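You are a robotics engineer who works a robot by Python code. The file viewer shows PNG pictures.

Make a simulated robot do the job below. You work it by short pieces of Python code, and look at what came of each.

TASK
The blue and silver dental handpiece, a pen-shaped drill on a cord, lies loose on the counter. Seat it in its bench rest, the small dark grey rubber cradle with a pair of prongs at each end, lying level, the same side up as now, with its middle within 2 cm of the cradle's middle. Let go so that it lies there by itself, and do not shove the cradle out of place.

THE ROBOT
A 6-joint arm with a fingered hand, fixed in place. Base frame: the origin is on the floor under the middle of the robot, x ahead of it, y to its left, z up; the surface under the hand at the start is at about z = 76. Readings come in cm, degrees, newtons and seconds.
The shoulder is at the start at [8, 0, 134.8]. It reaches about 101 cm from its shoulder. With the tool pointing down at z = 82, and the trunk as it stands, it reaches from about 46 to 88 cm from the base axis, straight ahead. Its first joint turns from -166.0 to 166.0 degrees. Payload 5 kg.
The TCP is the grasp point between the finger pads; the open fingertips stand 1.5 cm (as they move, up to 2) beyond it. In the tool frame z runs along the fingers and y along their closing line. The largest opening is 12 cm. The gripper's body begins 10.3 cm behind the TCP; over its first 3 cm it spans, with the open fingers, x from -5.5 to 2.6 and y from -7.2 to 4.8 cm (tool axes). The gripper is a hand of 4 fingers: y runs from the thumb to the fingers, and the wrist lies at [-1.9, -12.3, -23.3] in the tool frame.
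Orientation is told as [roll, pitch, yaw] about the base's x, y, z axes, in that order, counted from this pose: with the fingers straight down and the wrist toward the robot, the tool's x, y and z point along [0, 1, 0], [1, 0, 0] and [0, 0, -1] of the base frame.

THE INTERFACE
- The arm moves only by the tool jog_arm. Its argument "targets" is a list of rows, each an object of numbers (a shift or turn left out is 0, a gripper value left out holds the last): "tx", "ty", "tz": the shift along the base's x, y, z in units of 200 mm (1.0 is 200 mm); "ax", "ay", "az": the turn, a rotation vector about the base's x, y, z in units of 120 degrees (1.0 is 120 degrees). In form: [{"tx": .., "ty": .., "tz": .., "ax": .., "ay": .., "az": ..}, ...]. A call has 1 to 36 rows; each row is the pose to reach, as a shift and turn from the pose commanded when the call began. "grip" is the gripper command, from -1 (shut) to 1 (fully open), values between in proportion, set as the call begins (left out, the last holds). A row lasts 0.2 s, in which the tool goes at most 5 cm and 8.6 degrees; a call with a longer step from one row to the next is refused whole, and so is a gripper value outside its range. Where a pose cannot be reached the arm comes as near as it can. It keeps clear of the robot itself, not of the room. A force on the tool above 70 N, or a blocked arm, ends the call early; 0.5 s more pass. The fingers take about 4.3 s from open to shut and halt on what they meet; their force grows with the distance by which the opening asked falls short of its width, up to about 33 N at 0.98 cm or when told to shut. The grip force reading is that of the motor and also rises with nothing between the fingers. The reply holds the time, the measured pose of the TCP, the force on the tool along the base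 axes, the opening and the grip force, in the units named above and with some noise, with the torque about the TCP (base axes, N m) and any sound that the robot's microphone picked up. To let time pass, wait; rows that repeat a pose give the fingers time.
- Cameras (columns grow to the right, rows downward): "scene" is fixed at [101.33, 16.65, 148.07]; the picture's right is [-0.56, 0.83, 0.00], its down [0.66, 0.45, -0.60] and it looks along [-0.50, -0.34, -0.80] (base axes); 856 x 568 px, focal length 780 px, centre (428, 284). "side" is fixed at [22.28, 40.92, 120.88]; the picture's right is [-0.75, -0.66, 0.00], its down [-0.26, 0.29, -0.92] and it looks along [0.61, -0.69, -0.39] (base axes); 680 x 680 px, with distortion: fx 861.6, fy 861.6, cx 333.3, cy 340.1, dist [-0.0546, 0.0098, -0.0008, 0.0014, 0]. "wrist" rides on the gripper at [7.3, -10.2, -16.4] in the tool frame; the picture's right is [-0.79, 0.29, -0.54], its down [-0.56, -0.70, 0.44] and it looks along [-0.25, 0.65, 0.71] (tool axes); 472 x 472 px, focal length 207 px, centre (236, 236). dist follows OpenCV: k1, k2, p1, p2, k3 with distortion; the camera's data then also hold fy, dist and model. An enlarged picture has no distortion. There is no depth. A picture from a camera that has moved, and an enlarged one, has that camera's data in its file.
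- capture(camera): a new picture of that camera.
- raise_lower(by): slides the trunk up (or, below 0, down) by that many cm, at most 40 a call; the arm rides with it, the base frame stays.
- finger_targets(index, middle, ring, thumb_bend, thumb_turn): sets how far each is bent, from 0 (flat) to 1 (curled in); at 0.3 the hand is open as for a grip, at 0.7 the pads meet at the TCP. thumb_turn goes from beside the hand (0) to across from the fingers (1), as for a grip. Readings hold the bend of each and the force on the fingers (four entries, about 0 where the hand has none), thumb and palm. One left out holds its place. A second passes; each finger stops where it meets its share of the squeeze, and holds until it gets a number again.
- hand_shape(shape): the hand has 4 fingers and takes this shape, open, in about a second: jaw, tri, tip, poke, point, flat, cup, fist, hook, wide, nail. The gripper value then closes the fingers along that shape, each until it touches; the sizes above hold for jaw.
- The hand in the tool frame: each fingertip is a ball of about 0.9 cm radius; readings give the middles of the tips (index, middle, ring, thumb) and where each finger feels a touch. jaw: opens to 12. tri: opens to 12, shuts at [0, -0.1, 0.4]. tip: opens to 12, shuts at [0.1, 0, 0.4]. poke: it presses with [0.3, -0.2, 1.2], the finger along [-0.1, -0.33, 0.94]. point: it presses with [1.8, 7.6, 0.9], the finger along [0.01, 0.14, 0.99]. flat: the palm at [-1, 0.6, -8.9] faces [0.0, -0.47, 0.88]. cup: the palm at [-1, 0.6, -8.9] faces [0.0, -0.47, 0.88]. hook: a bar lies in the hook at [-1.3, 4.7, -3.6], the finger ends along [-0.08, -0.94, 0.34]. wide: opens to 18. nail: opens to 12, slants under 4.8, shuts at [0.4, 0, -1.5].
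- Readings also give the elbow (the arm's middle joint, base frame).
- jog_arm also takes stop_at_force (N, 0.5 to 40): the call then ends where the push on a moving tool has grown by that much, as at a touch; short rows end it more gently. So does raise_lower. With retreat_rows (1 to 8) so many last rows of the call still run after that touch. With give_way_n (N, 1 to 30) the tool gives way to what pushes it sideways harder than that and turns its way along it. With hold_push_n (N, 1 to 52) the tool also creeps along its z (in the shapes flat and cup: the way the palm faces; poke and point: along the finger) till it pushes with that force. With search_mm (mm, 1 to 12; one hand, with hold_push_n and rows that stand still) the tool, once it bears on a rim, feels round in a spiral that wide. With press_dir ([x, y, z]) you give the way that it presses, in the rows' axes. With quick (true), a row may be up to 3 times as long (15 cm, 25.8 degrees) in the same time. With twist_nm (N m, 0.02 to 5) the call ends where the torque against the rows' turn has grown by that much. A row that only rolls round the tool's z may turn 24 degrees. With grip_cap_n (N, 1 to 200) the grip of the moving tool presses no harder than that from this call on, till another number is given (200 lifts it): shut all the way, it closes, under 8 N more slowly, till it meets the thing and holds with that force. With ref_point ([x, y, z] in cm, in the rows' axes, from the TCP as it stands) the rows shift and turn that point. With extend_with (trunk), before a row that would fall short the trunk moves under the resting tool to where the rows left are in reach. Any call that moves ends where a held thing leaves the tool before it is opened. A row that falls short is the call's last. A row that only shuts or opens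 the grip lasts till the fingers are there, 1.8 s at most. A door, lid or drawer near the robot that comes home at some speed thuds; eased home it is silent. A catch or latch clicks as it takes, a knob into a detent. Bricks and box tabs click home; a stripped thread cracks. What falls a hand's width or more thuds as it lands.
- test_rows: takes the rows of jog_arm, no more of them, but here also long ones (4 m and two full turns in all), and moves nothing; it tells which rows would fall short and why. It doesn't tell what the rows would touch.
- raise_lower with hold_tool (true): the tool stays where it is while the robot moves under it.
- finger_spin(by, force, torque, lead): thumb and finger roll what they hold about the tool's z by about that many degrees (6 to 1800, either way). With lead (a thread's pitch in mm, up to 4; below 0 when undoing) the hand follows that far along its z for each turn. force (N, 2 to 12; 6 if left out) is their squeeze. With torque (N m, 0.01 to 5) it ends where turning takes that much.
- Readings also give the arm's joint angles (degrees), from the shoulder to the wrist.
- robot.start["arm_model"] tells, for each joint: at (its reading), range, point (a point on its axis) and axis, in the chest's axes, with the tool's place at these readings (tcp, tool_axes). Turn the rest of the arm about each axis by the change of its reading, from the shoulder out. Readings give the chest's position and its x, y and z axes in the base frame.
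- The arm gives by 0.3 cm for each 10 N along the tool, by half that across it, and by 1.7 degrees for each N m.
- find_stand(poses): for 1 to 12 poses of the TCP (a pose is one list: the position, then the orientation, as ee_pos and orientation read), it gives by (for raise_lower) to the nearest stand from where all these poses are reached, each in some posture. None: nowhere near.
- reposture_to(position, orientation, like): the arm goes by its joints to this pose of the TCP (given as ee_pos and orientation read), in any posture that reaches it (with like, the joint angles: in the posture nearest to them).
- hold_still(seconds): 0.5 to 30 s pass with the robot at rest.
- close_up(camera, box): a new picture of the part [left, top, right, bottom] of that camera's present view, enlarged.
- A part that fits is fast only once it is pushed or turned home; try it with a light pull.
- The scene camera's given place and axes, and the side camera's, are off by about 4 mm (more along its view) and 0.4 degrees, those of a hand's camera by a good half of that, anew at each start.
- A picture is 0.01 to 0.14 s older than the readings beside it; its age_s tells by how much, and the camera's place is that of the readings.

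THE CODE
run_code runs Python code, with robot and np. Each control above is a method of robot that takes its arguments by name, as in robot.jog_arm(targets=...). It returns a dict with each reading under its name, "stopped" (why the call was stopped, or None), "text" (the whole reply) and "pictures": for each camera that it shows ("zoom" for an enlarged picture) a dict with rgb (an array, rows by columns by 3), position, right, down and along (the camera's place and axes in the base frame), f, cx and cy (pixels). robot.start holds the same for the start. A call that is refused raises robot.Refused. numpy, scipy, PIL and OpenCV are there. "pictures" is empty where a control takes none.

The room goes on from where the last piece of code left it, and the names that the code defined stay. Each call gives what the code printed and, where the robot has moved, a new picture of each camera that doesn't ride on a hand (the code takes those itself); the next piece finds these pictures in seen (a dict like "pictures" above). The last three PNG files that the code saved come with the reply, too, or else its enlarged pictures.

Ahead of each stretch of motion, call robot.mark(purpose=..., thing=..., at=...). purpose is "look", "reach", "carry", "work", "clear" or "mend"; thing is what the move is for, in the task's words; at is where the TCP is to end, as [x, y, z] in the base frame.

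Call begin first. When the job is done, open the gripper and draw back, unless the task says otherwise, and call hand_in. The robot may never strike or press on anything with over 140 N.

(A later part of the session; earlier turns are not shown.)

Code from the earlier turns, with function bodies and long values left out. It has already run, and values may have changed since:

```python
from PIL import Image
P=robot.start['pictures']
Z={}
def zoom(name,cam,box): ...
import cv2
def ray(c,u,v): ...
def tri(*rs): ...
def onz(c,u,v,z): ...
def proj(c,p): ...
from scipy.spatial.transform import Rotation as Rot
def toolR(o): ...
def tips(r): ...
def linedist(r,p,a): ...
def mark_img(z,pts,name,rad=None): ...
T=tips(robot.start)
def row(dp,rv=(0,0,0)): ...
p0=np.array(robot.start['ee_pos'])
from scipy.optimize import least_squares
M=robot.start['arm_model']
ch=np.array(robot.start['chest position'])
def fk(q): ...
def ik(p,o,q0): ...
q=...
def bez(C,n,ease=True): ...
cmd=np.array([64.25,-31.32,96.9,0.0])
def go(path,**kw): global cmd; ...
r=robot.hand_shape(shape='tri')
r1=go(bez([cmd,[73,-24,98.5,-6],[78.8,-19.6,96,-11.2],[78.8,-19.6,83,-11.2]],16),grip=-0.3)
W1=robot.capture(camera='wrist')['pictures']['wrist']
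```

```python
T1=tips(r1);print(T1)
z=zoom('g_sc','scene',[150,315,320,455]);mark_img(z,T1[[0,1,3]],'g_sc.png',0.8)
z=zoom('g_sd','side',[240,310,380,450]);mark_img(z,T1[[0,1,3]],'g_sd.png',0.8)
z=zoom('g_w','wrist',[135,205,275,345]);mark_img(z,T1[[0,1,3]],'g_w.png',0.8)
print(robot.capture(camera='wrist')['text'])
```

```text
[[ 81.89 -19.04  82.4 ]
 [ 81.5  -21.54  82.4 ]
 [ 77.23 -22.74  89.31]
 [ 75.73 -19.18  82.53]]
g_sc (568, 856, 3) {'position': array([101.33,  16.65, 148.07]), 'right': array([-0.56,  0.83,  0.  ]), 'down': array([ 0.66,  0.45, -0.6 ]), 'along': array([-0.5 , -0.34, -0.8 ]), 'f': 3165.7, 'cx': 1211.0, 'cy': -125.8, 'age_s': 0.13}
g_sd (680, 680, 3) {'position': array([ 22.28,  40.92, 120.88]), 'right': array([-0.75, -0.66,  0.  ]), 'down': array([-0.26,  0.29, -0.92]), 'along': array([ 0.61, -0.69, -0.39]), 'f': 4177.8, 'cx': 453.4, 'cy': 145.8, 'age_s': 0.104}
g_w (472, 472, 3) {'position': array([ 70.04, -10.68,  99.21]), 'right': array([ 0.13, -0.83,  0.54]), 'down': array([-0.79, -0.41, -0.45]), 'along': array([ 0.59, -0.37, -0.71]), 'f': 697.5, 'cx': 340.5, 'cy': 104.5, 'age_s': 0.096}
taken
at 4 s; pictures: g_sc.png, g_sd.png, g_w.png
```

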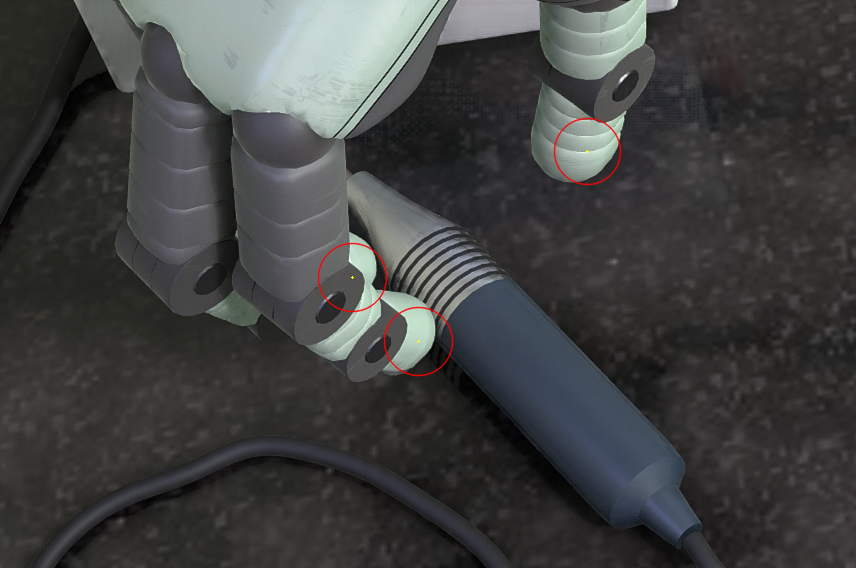

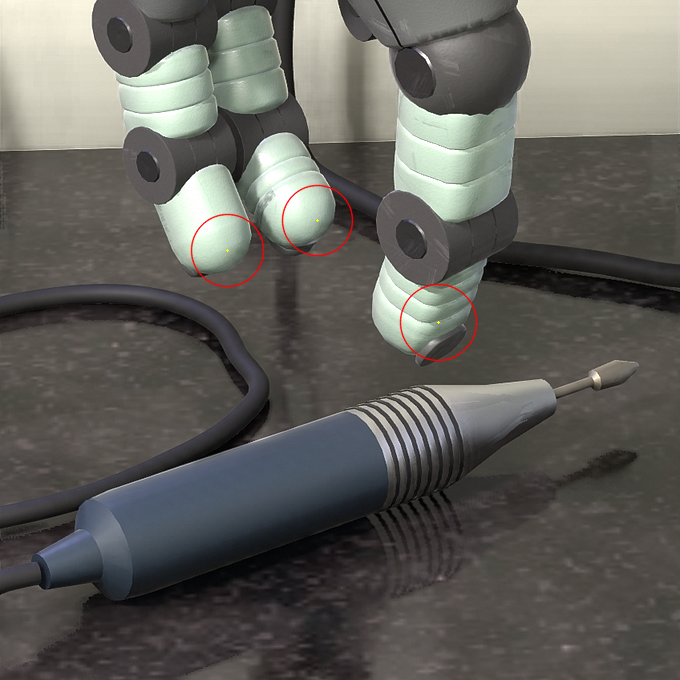

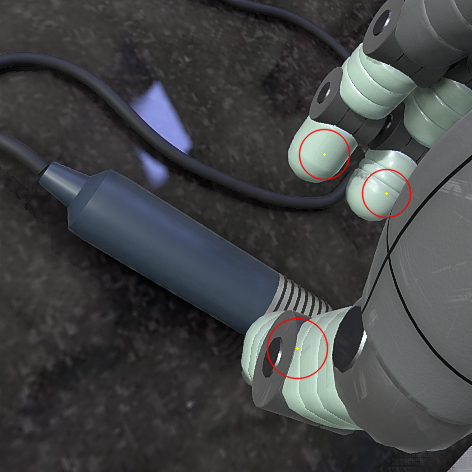

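```python
Z['P_sc']=P['scene'];Z['P_sd']=P['side'];Z['W1']=W1
def camid(c):
    p=c['position']
    return 0 if abs(p[2]-148.07)<.01 else 1 if abs(p[2]-120.88)<.01 and abs(p[0]-22.28)<.01 else 2
def corr(c,X):
    x=X[6*camid(c):6*camid(c)+6];A=np.array([c['right'],c['down'],c['along']]).T
    A2=A@Rot.from_rotvec(np.radians(x[3:])).as_matrix()
    d=dict(c);d['position']=np.array(c['position'])+A@x[:3];d['right'],d['down'],d['along']=A2.T;return d
known=[(T[0],'f_sc',(332,466)),(T[3],'f_sc',(706,124)),(T[0],'f_sd',(86,376)),(T[1],'f_sd',(131,363)),(T[2],'f_sd',(174,333)),(T[3],'f_sd',(552,463)),
(T1[0],'g_sc',(402,333)),(T1[1],'g_sc',(343,266)),(T1[3],'g_sc',(572,142)),(T1[0],'g_sd',(213,240)),(T1[1],'g_sd',(299,212)),(T1[3],'g_sd',(416,314)),(T1[0],'g_w',(316,155)),(T1[1],'g_w',(376,194))]
free={'end':[('hp_sc',(611,476)),('hp_sd',(61,442)),('w_hp',(116,166)),('g_w',(45,173))],
'blue1':[('hp_sc',(565,430)),('hp_sd',(122,421)),('w_hp',(154,203)),('g_w',(88,200))],
'blue0':[('hp_sc',(395,248)),('hp_sd',(363,340)),('w_hp',(310,346)),('g_w',(261,305))],
'tip':[('hp_sc',(212,58)),('hp_sd',(619,249))],'nose':[('hp_sc',(274,122)),('hp_sd',(535,278))],
'A':[('cr_sc',(407,84)),('cr_sd',(543,258))],'B':[('cr_sc',(567,142)),('cr_sd',(420,369))],'C':[('cr_sc',(299,344)),('cr_sd',(243,160)),('w_cr',(152,199))],'D':[('cr_sc',(465,408)),('cr_sd',(115,263))],
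'bath':[('P_sc',(279,240)),('P_sd',(409,317)),('w_b',(132,63)),('W1',(209,410))]}
def solve():
    names=list(free)
    x0=np.r_[np.zeros(18),np.concatenate([tri(*[ray(Z[c],*uv) for c,uv in free[n]])[0] for n in names])]
    sig=np.r_[[.3,.3,.6,.3,.3,.3]*2,[.17,.17,.3,.17,.17,.17]]
    def res(x):
        out=[x[:18]/sig];C={k:corr(v,x) for k,v in Z.items()}
        def e(p,c,uv,s):
            c=C[c];return (proj(c,p)-uv)*((p-c['position'])@c['along'])/c['f']/s
        for p,c,uv in known: out.append(e(p,c,uv,.13))
        for i,n in enumerate(names):
            for c,uv in free[n]: out.append(e(x[18+3*i:21+3*i],c,uv,.12 if n=='bath' else .05))
        return np.concatenate(out)
    s=least_squares(res,x0);print('cost',s.cost,len(s.fun));print(s.x[:18].reshape(3,6))
    sd=np.sqrt(np.diag(np.linalg.inv(s.jac.T@s.jac)))
    Q={n:s.x[18+3*i:21+3*i] for i,n in enumerate(names)}
    for i,n in enumerate(names):print(n,Q[n],sd[18+3*i:21+3*i])
    return s.x[:18],Q
X,Q=solve()
ah=Q['end']-Q['tip'];L=np.linalg.norm(ah);ah/=L;print(L,np.degrees(np.arctan2(ah[1],ah[0])),'grasp',Q['tip']+9.3*ah)
print([linedist(ray(corr(Z['hp_sc'],X),*uv),Q['tip'],ah).round(2) for uv in [(430,217),(361,279),(600,397),(529,463)]])
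print([linedist(ray(corr(Z['hp_sd'],X),*uv),Q['tip'],ah).round(2) for uv in [(345,293),(380,387),(108,373),(138,470)]])
cc=np.mean([Q[k] for k in 'ABCD'],0);ax=(Q['C']+Q['D']-Q['A']-Q['B'])/2;print('centre',cc,np.linalg.norm(ax),np.degrees(np.arctan2(ax[1],ax[0])))
# cradle model overlay
def box(c,u,l,w,z0,z1):
    v=np.array([-u[1],u[0],0]);return [np.r_[(c+a*l/2*u+b*w/2*v)[:2],z] for z in(z0,z1) for a,b in[(1,1),(1,-1),(-1,-1),(-1,1)]]
def drawbox(im,c,B,col=(255,0,0)):
    U=[tuple(np.round(proj(c,p)).astype(int).tolist()) for p in B]
    for i in range(4):
        for a,b in[(i,(i+1)%4),(4+i,4+(i+1)%4),(i,i+4)]:cv2.line(im,U[a],U[b],col,1,cv2.LINE_AA)
u=ax/np.linalg.norm(ax);u[2]=0
for n in['cr_sc','cr_sd']:
    c=corr(Z[n],X);im=c['rgb'].copy()
    drawbox(im,c,box(cc,u,8,4.4,cc[2]-2.2,cc[2]-1.6))
    for k in 'ABCD':drawbox(im,c,box(Q[k],u,1.2,.8,cc[2]-1.6,cc[2]),(0,255,0))
    Image.fromarray(im).save('o_'+n+'.png')
```

```text
cost 874.1219193820111 104
[[ 0.35  0.18  0.52 -0.02  0.01 -0.03]
 [-0.23  0.46  0.15  0.11  0.38 -0.07]
 [ 0.91 -0.23 -0.62 -0.34 -0.15 -0.33]]
end [ 80.46 -12.32  77.3 ] [0.06 0.07 0.1 ]
blue1 [ 80.13 -13.97  77.29] [0.06 0.07 0.09]
blue0 [ 78.71 -20.77  77.36] [0.06 0.07 0.09]
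tip [ 77.18 -28.55  77.35] [0.06 0.09 0.09]
nose [ 77.7  -25.84  77.35] [0.06 0.09 0.09]
A [68.81 -0.82 78.49] [0.08 0.09 0.12]
B [68.09  2.48 78.46] [0.09 0.09 0.12]
C [74.53  0.57 78.52] [0.08 0.08 0.11]
D [73.91  3.74 78.4 ] [0.09 0.09 0.13]
bath [ 68.65 -21.59  89.  ] [0.08 0.09 0.11]
16.5540811840396 78.59254587635397 grasp [ 79.02 -19.43  77.32]
[np.float64(-1.18), np.float64(1.08), np.float64(-1.12), np.float64(1.15)]
[np.float64(1.15), np.float64(-1.26), np.float64(1.15), np.float64(-1.18)]
centre [71.34  1.49 78.47] 5.9203170189439085 12.911904597077504
at 4 s; pictures: o_cr_sc.png, o_cr_sd.png
```

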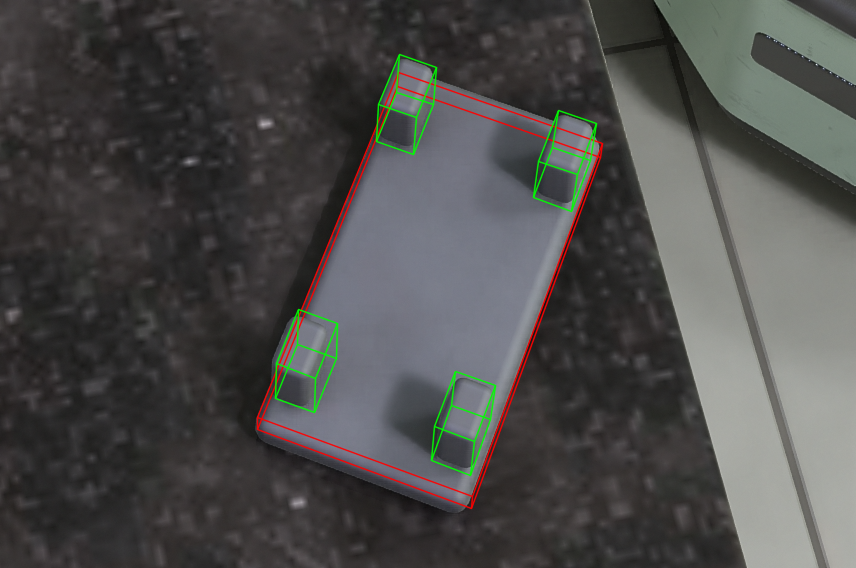

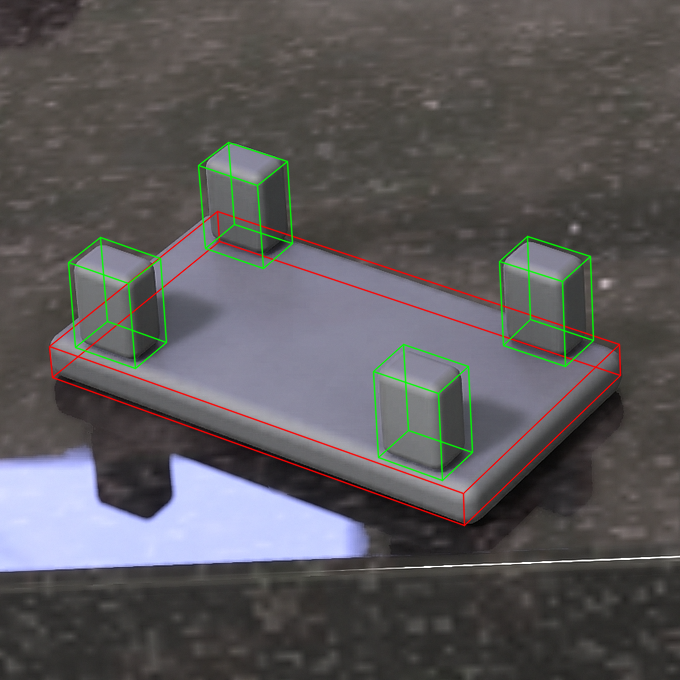

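```python
free['bath']=[('P_sc',(297,317)),('P_sd',(402,431)),('w_b',(59,191)),('W1',(209,410))]
X,Q=solve()
ah=Q['end']-Q['tip'];L=np.linalg.norm(ah);ah/=L;print(L,np.degrees(np.arctan2(ah[1],ah[0])),'grasp',Q['tip']+9.3*ah)
print([linedist(ray(corr(Z['hp_sc'],X),*uv),Q['tip'],ah).round(2) for uv in [(430,217),(361,279),(600,397),(529,463)]])
print([linedist(ray(corr(Z['hp_sd'],X),*uv),Q['tip'],ah).round(2) for uv in [(345,293),(380,387),(108,373),(138,470)]])
cc=np.mean([Q[k] for k in 'ABCD'],0);ax=(Q['C']+Q['D']-Q['A']-Q['B'])/2;print('centre',cc,np.linalg.norm(ax),np.degrees(np.arctan2(ax[1],ax[0])))
u=ax/np.linalg.norm(ax);u[2]=0;v=np.array([-u[1],u[0],0])
def drawcr(im,c):
    drawbox(im,c,box(cc,u,8.2,4.5,cc[2]-2.25,cc[2]-1.5))
    for a in(-1,1):
        for b in(-1,1):drawbox(im,c,box(cc+a*3*u+b*1.69*v,u,1.1,.75,cc[2]-1.5,cc[2]),(0,255,0))
def drawhp(im,c,tip,a):
    n=np.cross(a,[0,0,1]);n/=np.linalg.norm(n);m=np.cross(a,n);th=np.linspace(0,2*np.pi,40)[:,None]
    for s,rr in[(0,.05),(2.76,.45),(5.8,1.15),(7.93,1.15),(14.93,1.15),(16.64,.38)]:
        U=proj(c,tip+s*a+rr*(np.cos(th)*n+np.sin(th)*m));cv2.polylines(im,[np.round(U).astype(np.int32)],True,(255,255,0),1,cv2.LINE_AA)
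for n in['cr_sc','cr_sd','g_w']:
    c=corr(Z[n],X);im=c['rgb'].copy()
    if n!='g_w':drawcr(im,c)
    else: drawhp(im,c,Q['tip'],ah)
    Image.fromarray(im).save('o_'+n+'.png')
```

```text
cost 15.9418622264318 104
[[-0.01  0.18  0.19 -0.01  0.24 -0.1 ]
 [ 0.28  0.13 -0.49 -0.06  0.06 -0.03]
 [ 0.39 -0.05  0.14  0.02  0.04 -0.06]]
end [ 80.54 -12.3   77.26] [0.06 0.07 0.1 ]
blue1 [ 80.2  -13.92  77.26] [0.06 0.07 0.09]
blue0 [ 78.78 -20.63  77.33] [0.06 0.07 0.09]
tip [ 77.24 -28.62  77.29] [0.06 0.09 0.09]
nose [ 77.77 -25.91  77.3 ] [0.06 0.09 0.09]
A [68.82 -0.83 78.43] [0.08 0.09 0.12]
B [68.09  2.48 78.39] [0.09 0.09 0.12]
C [74.7   0.44 78.36] [0.08 0.08 0.11]
D [73.96  3.76 78.35] [0.09 0.09 0.12]
bath [ 68.49 -22.87  76.83] [0.08 0.1  0.13]
16.642536059358996 78.58509215936714 grasp [ 79.09 -19.5   77.27]
[np.float64(-1.18), np.float64(1.09), np.float64(-1.12), np.float64(1.17)]
[np.float64(1.16), np.float64(-1.26), np.float64(1.17), np.float64(-1.19)]
centre [71.39  1.46 78.38] 6.014930896247752 12.274547004894849
at 4 s; pictures: o_cr_sc.png, o_cr_sd.png, o_g_w.png
```

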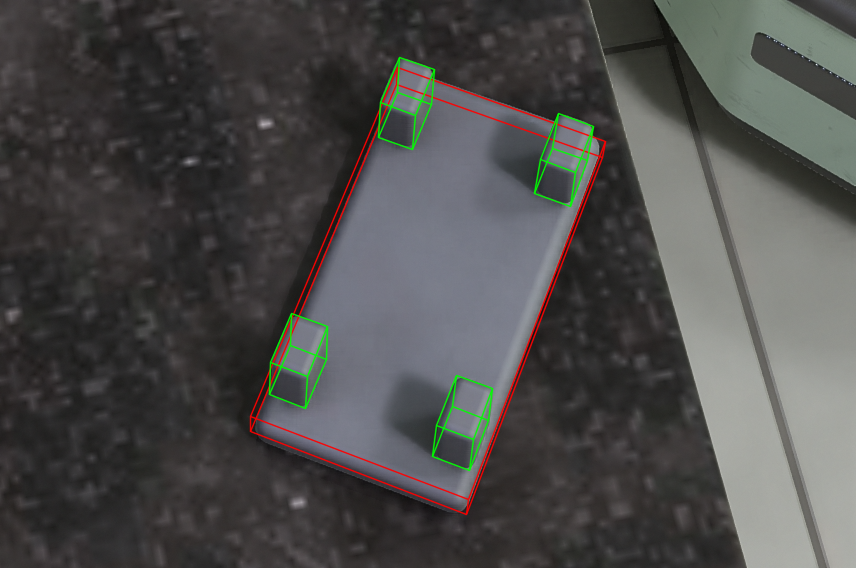

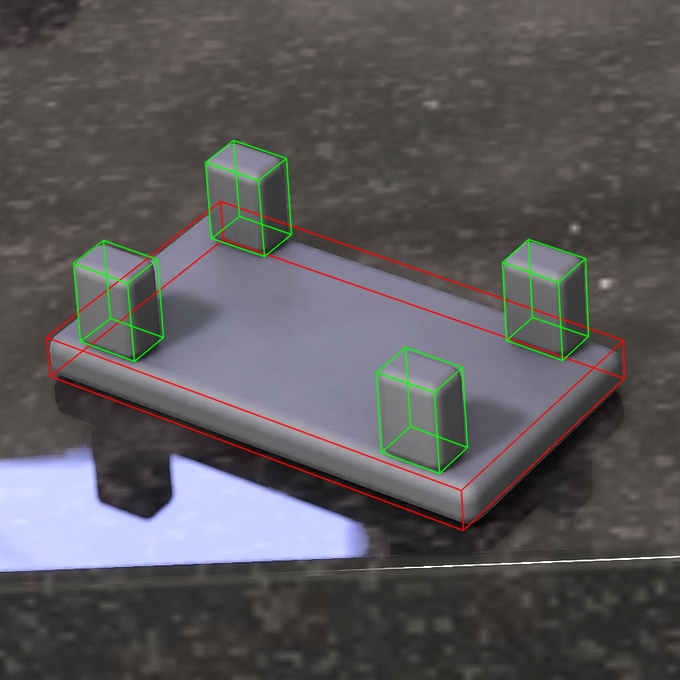

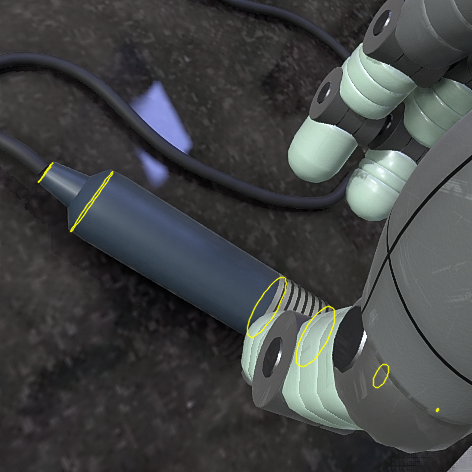

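```python
robot.mark(purpose='reach',thing='dental handpiece',at=[79.1,-19.5,77.7])
r2=go(bez([cmd,[79.15,-19.42,81.5,-11.5],[79.15,-19.42,80,-11.5],[79.15,-19.42,77.8,-11.5]],9),stop_at_force=5)
print(r2['stopped'])
if not r2['stopped']:
    r3=go([cmd]*3,grip=-1,grip_cap_n=14)
z=zoom('h_sc','scene',[170,325,330,465])
z=zoom('h_sd','side',[240,330,380,470])
z=zoom('h_w','wrist',[135,205,275,345])
```

```text
t: 7.3
ee_pos: [79.17, -19.3, 77.87]
orientation: [0.3, 0.0, -11.4]
ft_force: [-0.7, 0.3, -0.3]
torque: [0.03, 0.02, 0.02]
finger_gap: 4.28
grasp_force: 0.0
shape: tri
bend: [0.56, 0.56, 0.95, 0.55, 1.0]
finger forces: [0.0, 0.0, 0.0, 0.1, 0.1, 0.1]
fingertips: [[1.22, 2.94, 0.44], [-1.31, 3.04, 0.43], [-3.28, -0.95, -6.47], [-0.09, -3.08, 0.33]]
joint angles: [17.9, 37.2, 0.0, 53.3, 5.0, -53.9, -8.0]
elbow: [34.31, -8.64, 104.57]
joints allow a turn about the tool's z of: [60.0, -40.0]
trunk travel left (down, up): [-62.7, 21.3]
chest position: [0.01, 0.01, 134.83]
chest axes: [[1.0, 0.0, -0.0001], [0.0, 1.0, 0.0], [0.0001, 0.0, 1.0]]
None
t: 9.5
ee_pos: [79.16, -19.32, 77.9]
orientation: [0.4, 0.0, -11.5]
ft_force: [0.3, -1.1, 1.8]
mean force: [0.07, -0.14, 0.44]
torque: [0.0, -0.07, -0.06]
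finger_gap: 1.87
grasp_force: 13.7
shape: tri
bend: [0.65, 0.66, 1.0, 0.61, 1.0]
finger forces: [7.9, 4.6, 0.0, 0.1, 12.2, 0.1]
fingertips: [[1.11, 1.54, 0.51], [-1.09, 1.6, 0.37], [-3.38, -0.73, -7.48], [-0.05, -2.24, 0.37]]
touch: [[1.1, 0.91, 0.53], [-1.15, 0.95, 0.35], -, [-0.04, -1.51, 0.32]]
joint angles: [17.9, 37.2, 0.0, 53.4, 5.0, -53.9, -7.9]
elbow: [34.27, -8.63, 104.77]
joints allow a turn about the tool's z of: [60.0, -40.0]
trunk travel left (down, up): [-62.7, 21.3]
chest position: [-0.01, 0.01, 134.83]
chest axes: [[1.0, 0.0, 0.0], [0.0, 1.0, 0.0001], [0.0, -0.0001, 1.0]]
h_sc (568, 856, 3) {'position': array([101.33,  16.65, 148.07]), 'right': array([-0.56,  0.83,  0.  ]), 'down': array([ 0.66,  0.45, -0.6 ]), 'along': array([-0.5 , -0.34, -0.8 ]), 'f': 3165.7, 'cx': 1150.2, 'cy': -166.3, 'age_s': 0.106}
h_sd (680, 680, 3) {'position': array([ 22.28,  40.92, 120.88]), 'right': array([-0.75, -0.66,  0.  ]), 'down': array([-0.26,  0.29, -0.92]), 'along': array([ 0.61, -0.69, -0.39]), 'f': 4175.2, 'cx': 453.5, 'cy': 48.9, 'age_s': 0.114}
h_w (472, 472, 3) {'position': array([ 70.46, -10.33,  94.29]), 'right': array([ 0.12, -0.83,  0.54]), 'down': array([-0.8 , -0.41, -0.45]), 'along': array([ 0.59, -0.37, -0.72]), 'f': 697.5, 'cx': 340.5, 'cy': 104.5, 'age_s': 0.106}
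at 10 s; pictures: scene, side, h_sc.png, h_sd.png, h_w.png
```

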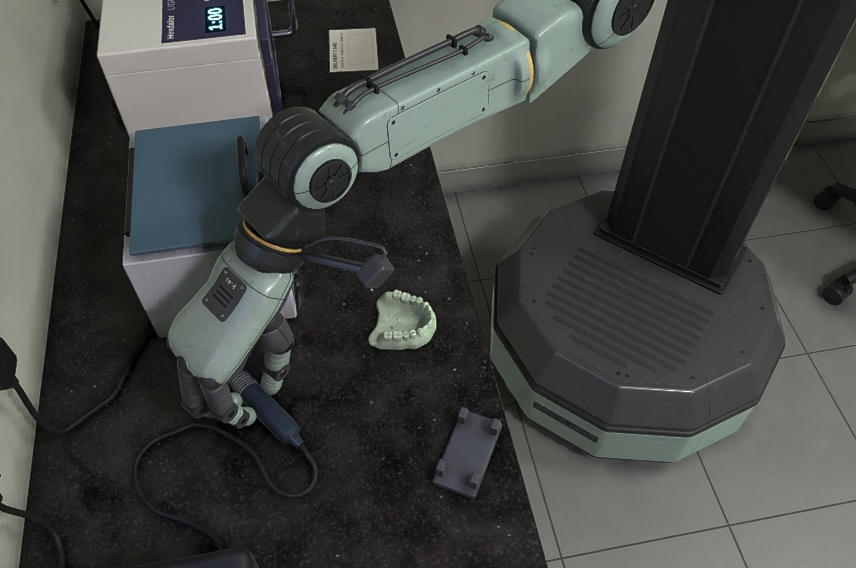

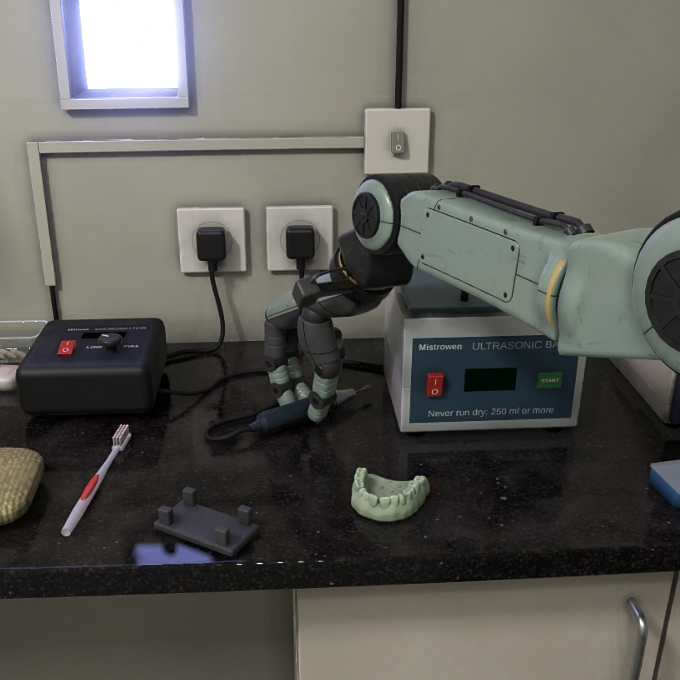

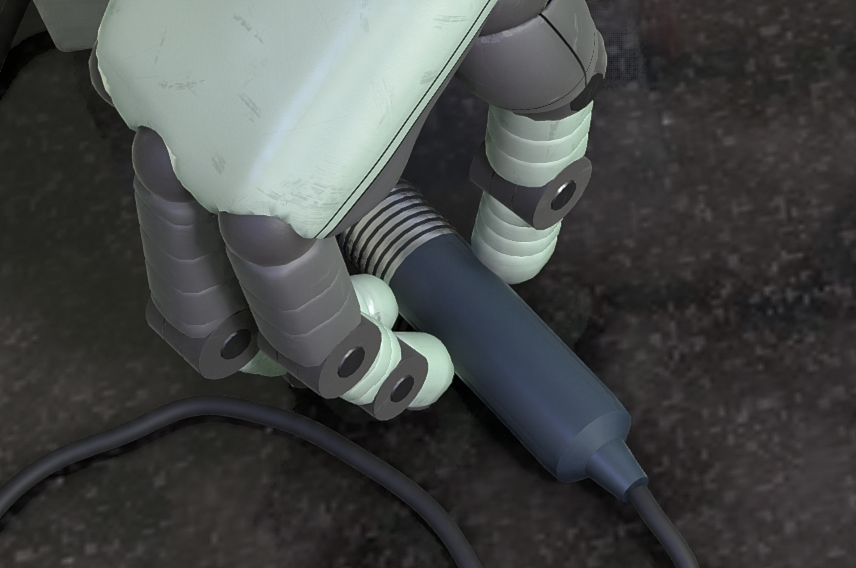

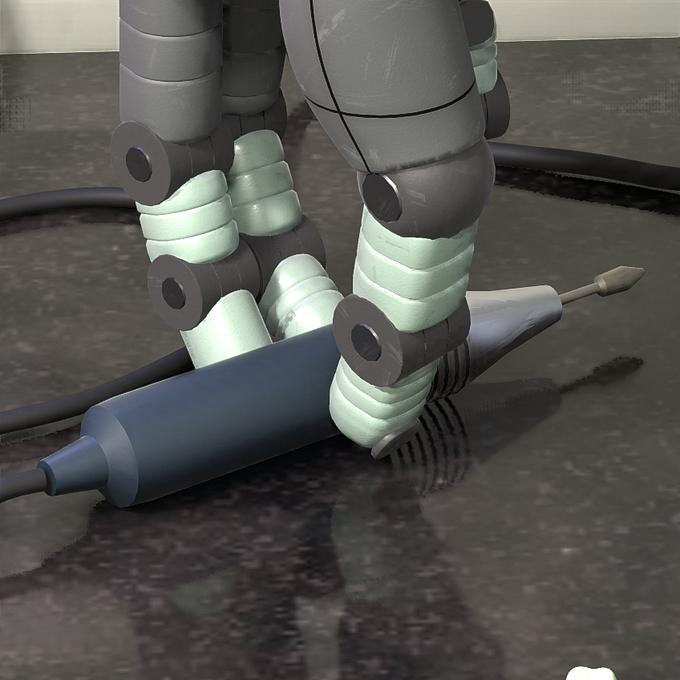

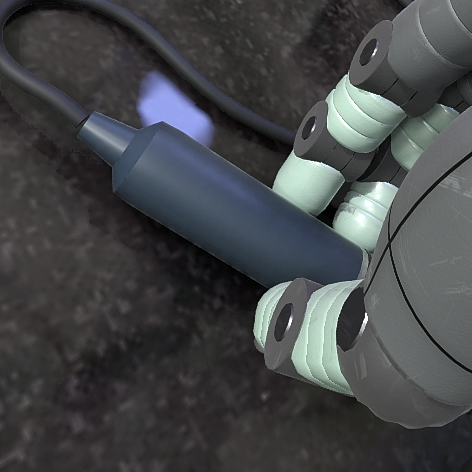

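```python
robot.mark(purpose='carry',thing='dental handpiece',at=[71.45,1.18,78.5])
r4=go(bez([cmd,[79.15,-19.42,85,-11.5],[77.5,-13,85,-28],[73,-2,84,-70],[71.45,1.18,84.5,-77.7],[71.45,1.18,81.0,-77.7]],26))
r4b=robot.hold_still(seconds=0.5);print(r4b['text'])
z=zoom('k_sc','scene',[390,340,550,540])
z=zoom('k_sd','side',[105,400,335,590])
z=zoom('k_w','wrist',[125,205,285,365])
```

```text
t: 15.1
ee_pos: [71.46, 1.24, 80.86]
orientation: [-0.3, 0.0, -77.4]
ft_force: [0.4, -1.3, -1.6]
torque: [-0.01, 0.01, 0.02]
finger_gap: 1.93
grasp_force: 14.2
shape: tri
bend: [0.66, 0.65, 1.0, 0.61, 1.0]
finger forces: [8.7, 4.4, 0.0, 0.1, 12.9, 0.0]
fingertips: [[1.13, 1.48, 0.54], [-1.24, 1.65, 0.33], [-3.3, -0.57, -7.81], [0.08, -2.12, 0.29]]
touch: [[1.24, 0.83, 0.55], [-1.19, 0.92, 0.39], -, [0.11, -1.5, 0.36]]
joint angles: [-12.3, 34.2, 0.0, 63.8, -37.3, -96.4, 84.7]
elbow: [33.26, 5.41, 103.26]
joints allow a turn about the tool's z of: [40.0, -170.0]
trunk travel left (down, up): [-62.7, 21.3]
chest position: [0.03, 0.02, 134.83]
chest axes: [[1.0, 0.0, -0.0003], [0.0, 1.0, 0.0], [0.0003, 0.0, 1.0]]
t: 15.6
ee_pos: [71.48, 1.23, 80.89]
orientation: [-0.3, 0.0, -77.4]
ft_force: [-1.2, 0.3, -1.6]
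mean force: [-0.14, -0.11, -1.96]
torque: [0.01, 0.07, -0.01]
finger_gap: 1.93
grasp_force: 14.3
shape: tri
bend: [0.66, 0.65, 1.0, 0.61, 1.0]
finger forces: [8.9, 4.1, 0.1, 0.0, 12.7, 0.0]
fingertips: [[1.04, 1.61, 0.51], [-1.24, 1.65, 0.33], [-3.3, -0.57, -7.81], [0.08, -2.12, 0.29]]
touch: [[1.07, 0.87, 0.5], [-1.18, 0.84, 0.35], -, [0.1, -1.43, 0.36]]
joint angles: [-12.3, 34.3, 0.0, 63.9, -37.3, -96.4, 84.6]
elbow: [33.26, 5.41, 103.26]
trunk travel left (down, up): [-62.7, 21.3]
chest position: [0.03, 0.02, 134.83]
chest axes: [[1.0, 0.0, -0.0003], [0.0, 1.0, 0.0], [0.0003, 0.0, 1.0]]
k_sc (568, 856, 3) {'position': array([101.33,  16.65, 148.07]), 'right': array([-0.56,  0.83,  0.  ]), 'down': array([ 0.66,  0.45, -0.6 ]), 'along': array([-0.5 , -0.34, -0.8 ]), 'f': 2216.0, 'cx': 308.7, 'cy': -159.0, 'age_s': 0.127}
k_sd (680, 680, 3) {'position': array([ 22.28,  40.92, 120.88]), 'right': array([-0.75, -0.66,  0.  ]), 'down': array([-0.26,  0.29, -0.92]), 'along': array([ 0.61, -0.69, -0.39]), 'f': 2521.7, 'cx': 675.0, 'cy': -117.2, 'age_s': 0.102}
k_w (472, 472, 3) {'position': array([76.32, 12.6 , 97.28]), 'right': array([-0.7 , -0.45,  0.55]), 'down': array([-0.7 ,  0.56, -0.44]), 'along': array([-0.11, -0.69, -0.71]), 'f': 610.3, 'cx': 327.4, 'cy': 91.4, 'age_s': 0.094}
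at 16 s; pictures: scene, side, k_sc.png, k_sd.png, k_w.png
```

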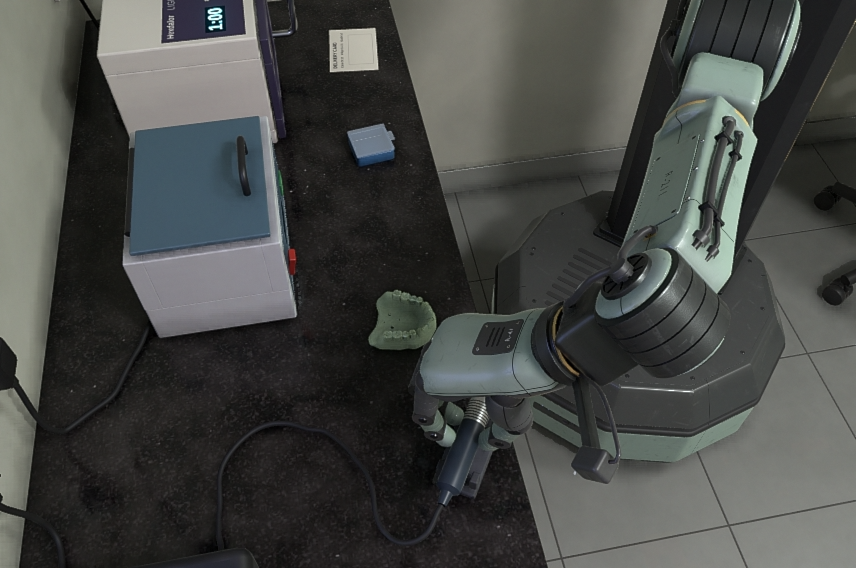

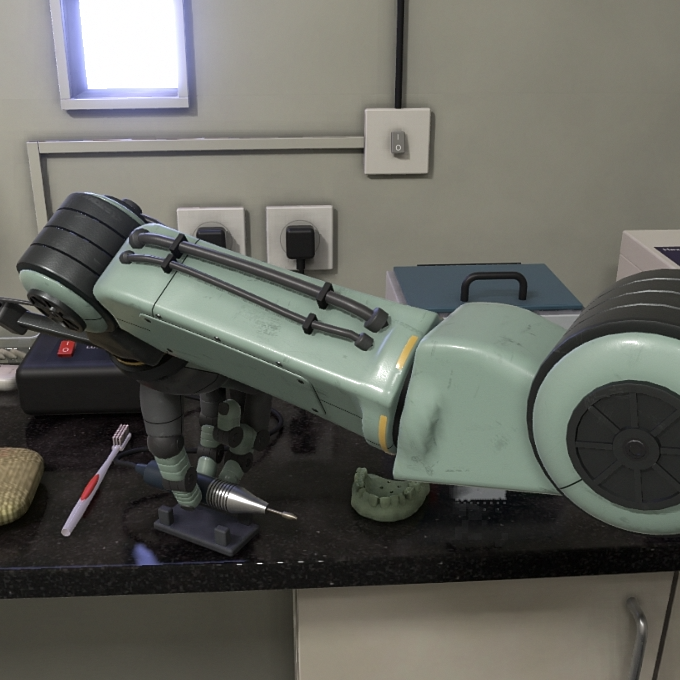

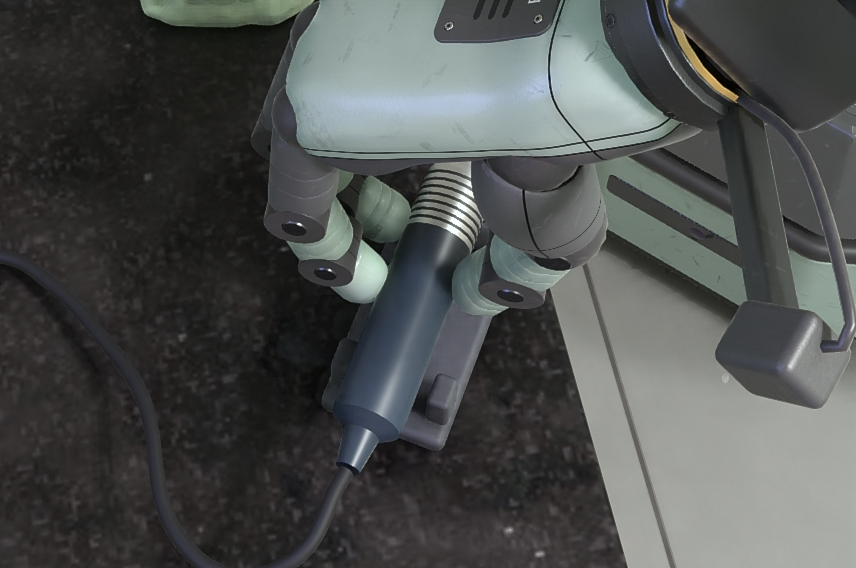

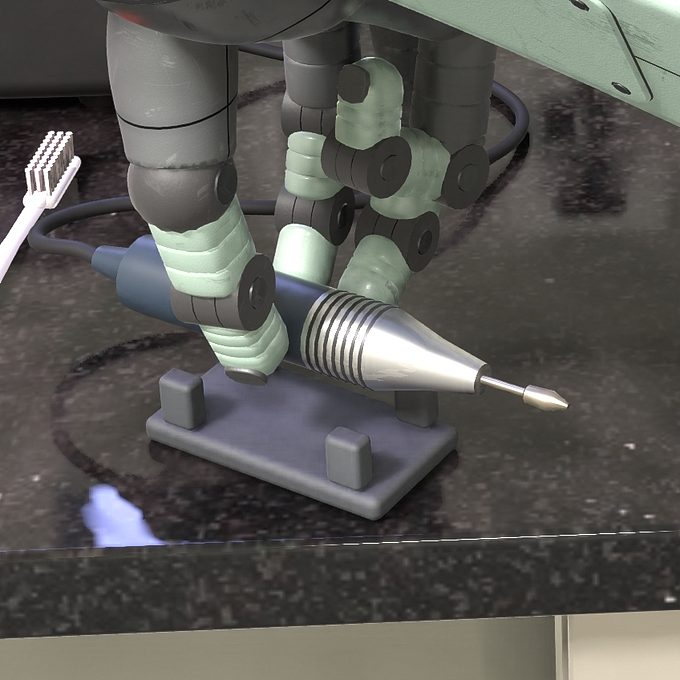

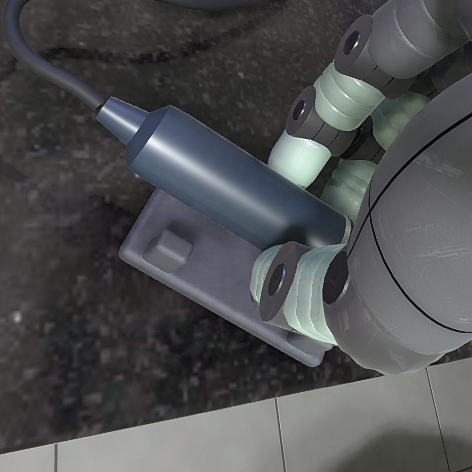

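```python
z=zoom('m_sc','scene',[410,395,525,510])
z=zoom('m_sd','side',[125,420,305,580])
z=zoom('m_w','wrist',[145,225,255,335])
```

```text
m_sc (568, 856, 3) {'position': array([101.33,  16.65, 148.07]), 'right': array([-0.56,  0.83,  0.  ]), 'down': array([ 0.66,  0.45, -0.6 ]), 'along': array([-0.5 , -0.34, -0.8 ]), 'f': 3853.9, 'cx': 232.9, 'cy': -548.2, 'age_s': 0.127}
m_sd (680, 680, 3) {'position': array([ 22.28,  40.92, 120.88]), 'right': array([-0.75, -0.66,  0.  ]), 'down': array([-0.26,  0.29, -0.92]), 'along': array([ 0.61, -0.69, -0.39]), 'f': 3220.1, 'cx': 785.8, 'cy': -261.8, 'age_s': 0.102}
m_w (472, 472, 3) {'position': array([76.32, 12.6 , 97.28]), 'right': array([-0.7 , -0.45,  0.55]), 'down': array([-0.7 ,  0.56, -0.44]), 'along': array([-0.11, -0.69, -0.71]), 'f': 887.8, 'cx': 390.5, 'cy': 47.2, 'age_s': 0.094}
at 16 s; pictures: m_sc.png, m_sd.png, m_w.png
```

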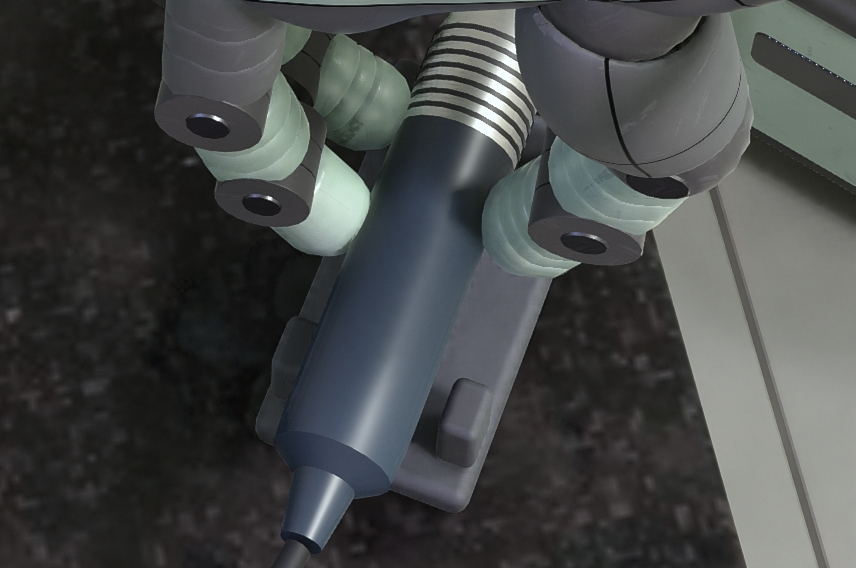

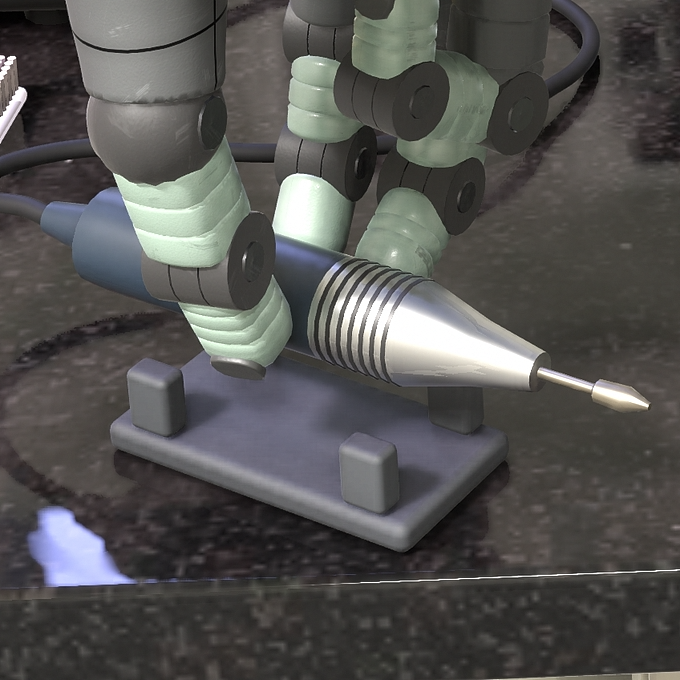

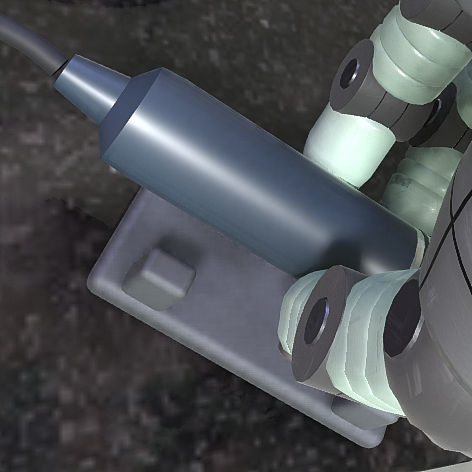

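```python
S={k:(Q[k]-Q['tip'])@ah for k in['tip','nose','blue0','blue1','end']};print(S)
def fithp(obs,x0):
    def ax_(x):return np.array([np.cos(np.radians(x[3]))*np.cos(np.radians(x[4])),np.sin(np.radians(x[3]))*np.cos(np.radians(x[4])),np.sin(np.radians(x[4]))])
    def res(x):
        o=[]
        for n,c,uv in obs:
            c=corr(Z[c],X);p=x[:3]+(S[n]-9.3)*ax_(x);o.append((proj(c,p)-uv)*((p-c['position'])@c['along'])/c['f'])
        return np.concatenate(o)
    s=least_squares(res,x0);d=s.x[:3]-cc
    print(s.x,'along',round(d@u,2),'across',round(d@v,2),'dz',round(d[2],2),'res',s.fun);return s.x,ax_(s.x)
obs=[('end','m_sc',(301,541)),('blue1','m_sc',(333,464)),('blue0','m_sc',(459,148)),('tip','m_sd',(649,405)),('nose','m_sd',(540,371)),('end','m_sd',(50,219))]
xh,a=fithp(obs,np.array([71.4,1.4,80.4,12,0]))
xh2,a2=fithp(obs+[('end','m_w',(65,70)),('blue1','m_w',(133,114))],xh)
for n in['m_sc','m_sd','m_w']:
    c=corr(Z[n],X);im=c['rgb'].copy();drawcr(im,c);drawhp(im,c,xh[:3]-9.3*a,a);Image.fromarray(im).save('o_'+n+'.png')
Tt=tips(r4b);print([(round((t-cc)@u,2),round((t-cc)@v,2),round(t[2],2)) for t in Tt])
```

```text
{'tip': np.float64(0.0), 'nose': np.float64(2.759519860852833), 'blue0': np.float64(8.129446844125969), 'blue1': np.float64(14.986966436174987), 'end': np.float64(16.642536059359)}
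[71.43  1.45 80.33 12.58 -0.96] along 0.03 across -0.02 dz 1.95 res [ 0.    0.06  0.01 -0.02 -0.   -0.04 -0.01  0.    0.01  0.01  0.01 -0.01]
[71.4   1.43 80.39 12.13 -0.78] along 0.0 across -0.04 dz 2.01 res [-0.06 -0.02 -0.04 -0.1  -0.   -0.09 -0.02  0.02  0.02  0.    0.08 -0.11
 -0.16  0.08 -0.14  0.07]
[(np.float64(1.08), np.float64(-1.85), np.float64(80.37)), (np.float64(-1.2), np.float64(-1.9), np.float64(80.57)), (np.float64(-3.23), np.float64(0.31), np.float64(88.72)), (np.float64(0.1), np.float64(1.87), np.float64(80.6))]
at 16 s; pictures: o_m_sc.png, o_m_sd.png, o_m_w.png
```

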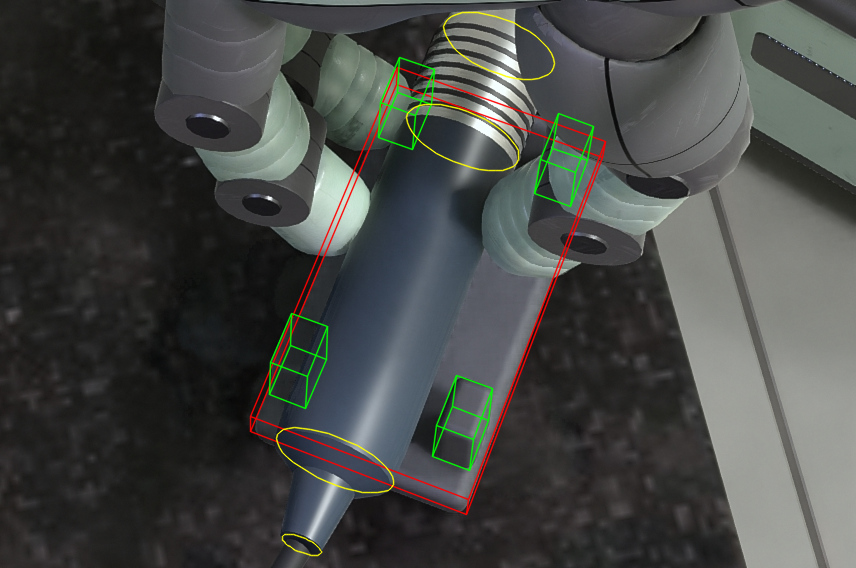

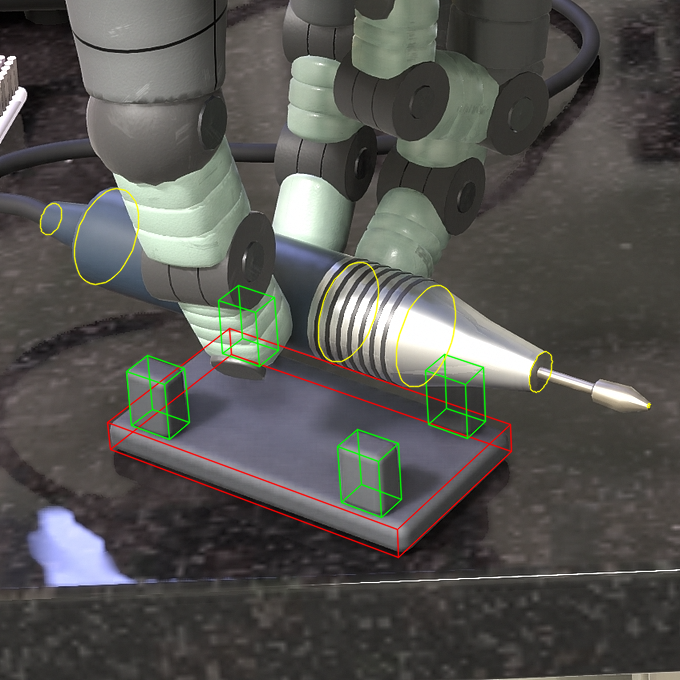

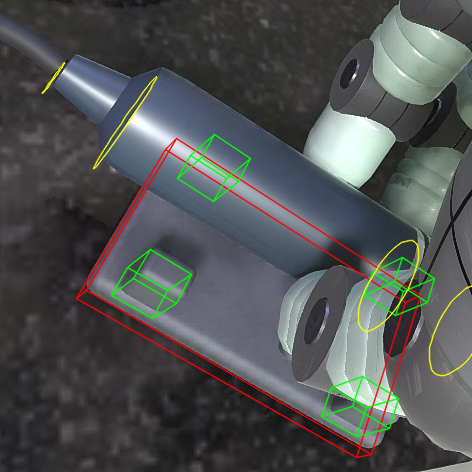

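```python
robot.mark(purpose='carry',thing='dental handpiece',at=[71.45,1.2,78.5])
c0=cmd.copy()
r5=go([c0-[0,0,d,0] for d in [.3,.7,1.1,1.45,1.75,1.98,2.14,2.26,2.36,2.45,2.53,2.6]],stop_at_force=2.5)
print(r5['stopped'])
z=zoom('n_sc','scene',[410,395,525,510])
z=zoom('n_sd','side',[125,420,305,580])
z=zoom('n_w','wrist',[145,215,265,335])
```

```text
t: 18.3
ee_pos: [71.38, 1.26, 78.65]
orientation: [-0.2, 0.0, -77.4]
ft_force: [-0.4, 0.9, -1.3]
torque: [-0.04, 0.0, -0.05]
finger_gap: 1.82
grasp_force: 14.0
shape: tri
bend: [0.66, 0.65, 1.0, 0.62, 1.0]
finger forces: [8.4, 4.5, 0.1, 0.0, 12.5, 0.1]
fingertips: [[1.03, 1.47, 0.51], [-1.08, 1.56, 0.36], [-3.3, -0.57, -7.81], [-0.08, -2.23, 0.45]]
touch: [[1.07, 0.95, 0.47], [-1.06, 0.88, 0.4], -, [0.0, -1.5, 0.3]]
joint angles: [-12.3, 34.3, 0.0, 60.1, -37.1, -93.4, 87.0]
elbow: [33.61, 5.85, 103.34]
joints allow a turn about the tool's z of: [30.0, -170.0]
trunk travel left (down, up): [-62.7, 21.3]
chest position: [0.01, 0.02, 134.82]
chest axes: [[1.0, 0.0, -0.0001], [0.0, 1.0, 0.0], [0.0001, 0.0, 1.0]]
stopped in row 11: the force on the tool changed by as much as was asked; the commanded pose now lies on the row's line, as far along as the tool got
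stopped in row 11: the force on the tool changed by as much as was asked; the commanded pose now lies on the row's line, as far along as the tool got
n_sc (568, 856, 3) {'position': array([101.33,  16.65, 148.07]), 'right': array([-0.56,  0.83,  0.  ]), 'down': array([ 0.66,  0.45, -0.6 ]), 'along': array([-0.5 , -0.34, -0.8 ]), 'f': 3853.9, 'cx': 232.9, 'cy': -548.2, 'age_s': 0.099}
n_sd (680, 680, 3) {'position': array([ 22.28,  40.92, 120.88]), 'right': array([-0.75, -0.66,  0.  ]), 'down': array([-0.26,  0.29, -0.92]), 'along': array([ 0.61, -0.69, -0.39]), 'f': 3220.1, 'cx': 785.8, 'cy': -261.8, 'age_s': 0.106}
n_w (472, 472, 3) {'position': array([76.28, 12.61, 94.97]), 'right': array([-0.7 , -0.45,  0.55]), 'down': array([-0.7 ,  0.56, -0.44]), 'along': array([-0.11, -0.69, -0.71]), 'f': 813.8, 'cx': 357.9, 'cy': 82.6, 'age_s': 0.098}
at 18 s; pictures: scene, side, n_sc.png, n_sd.png, n_w.png
```

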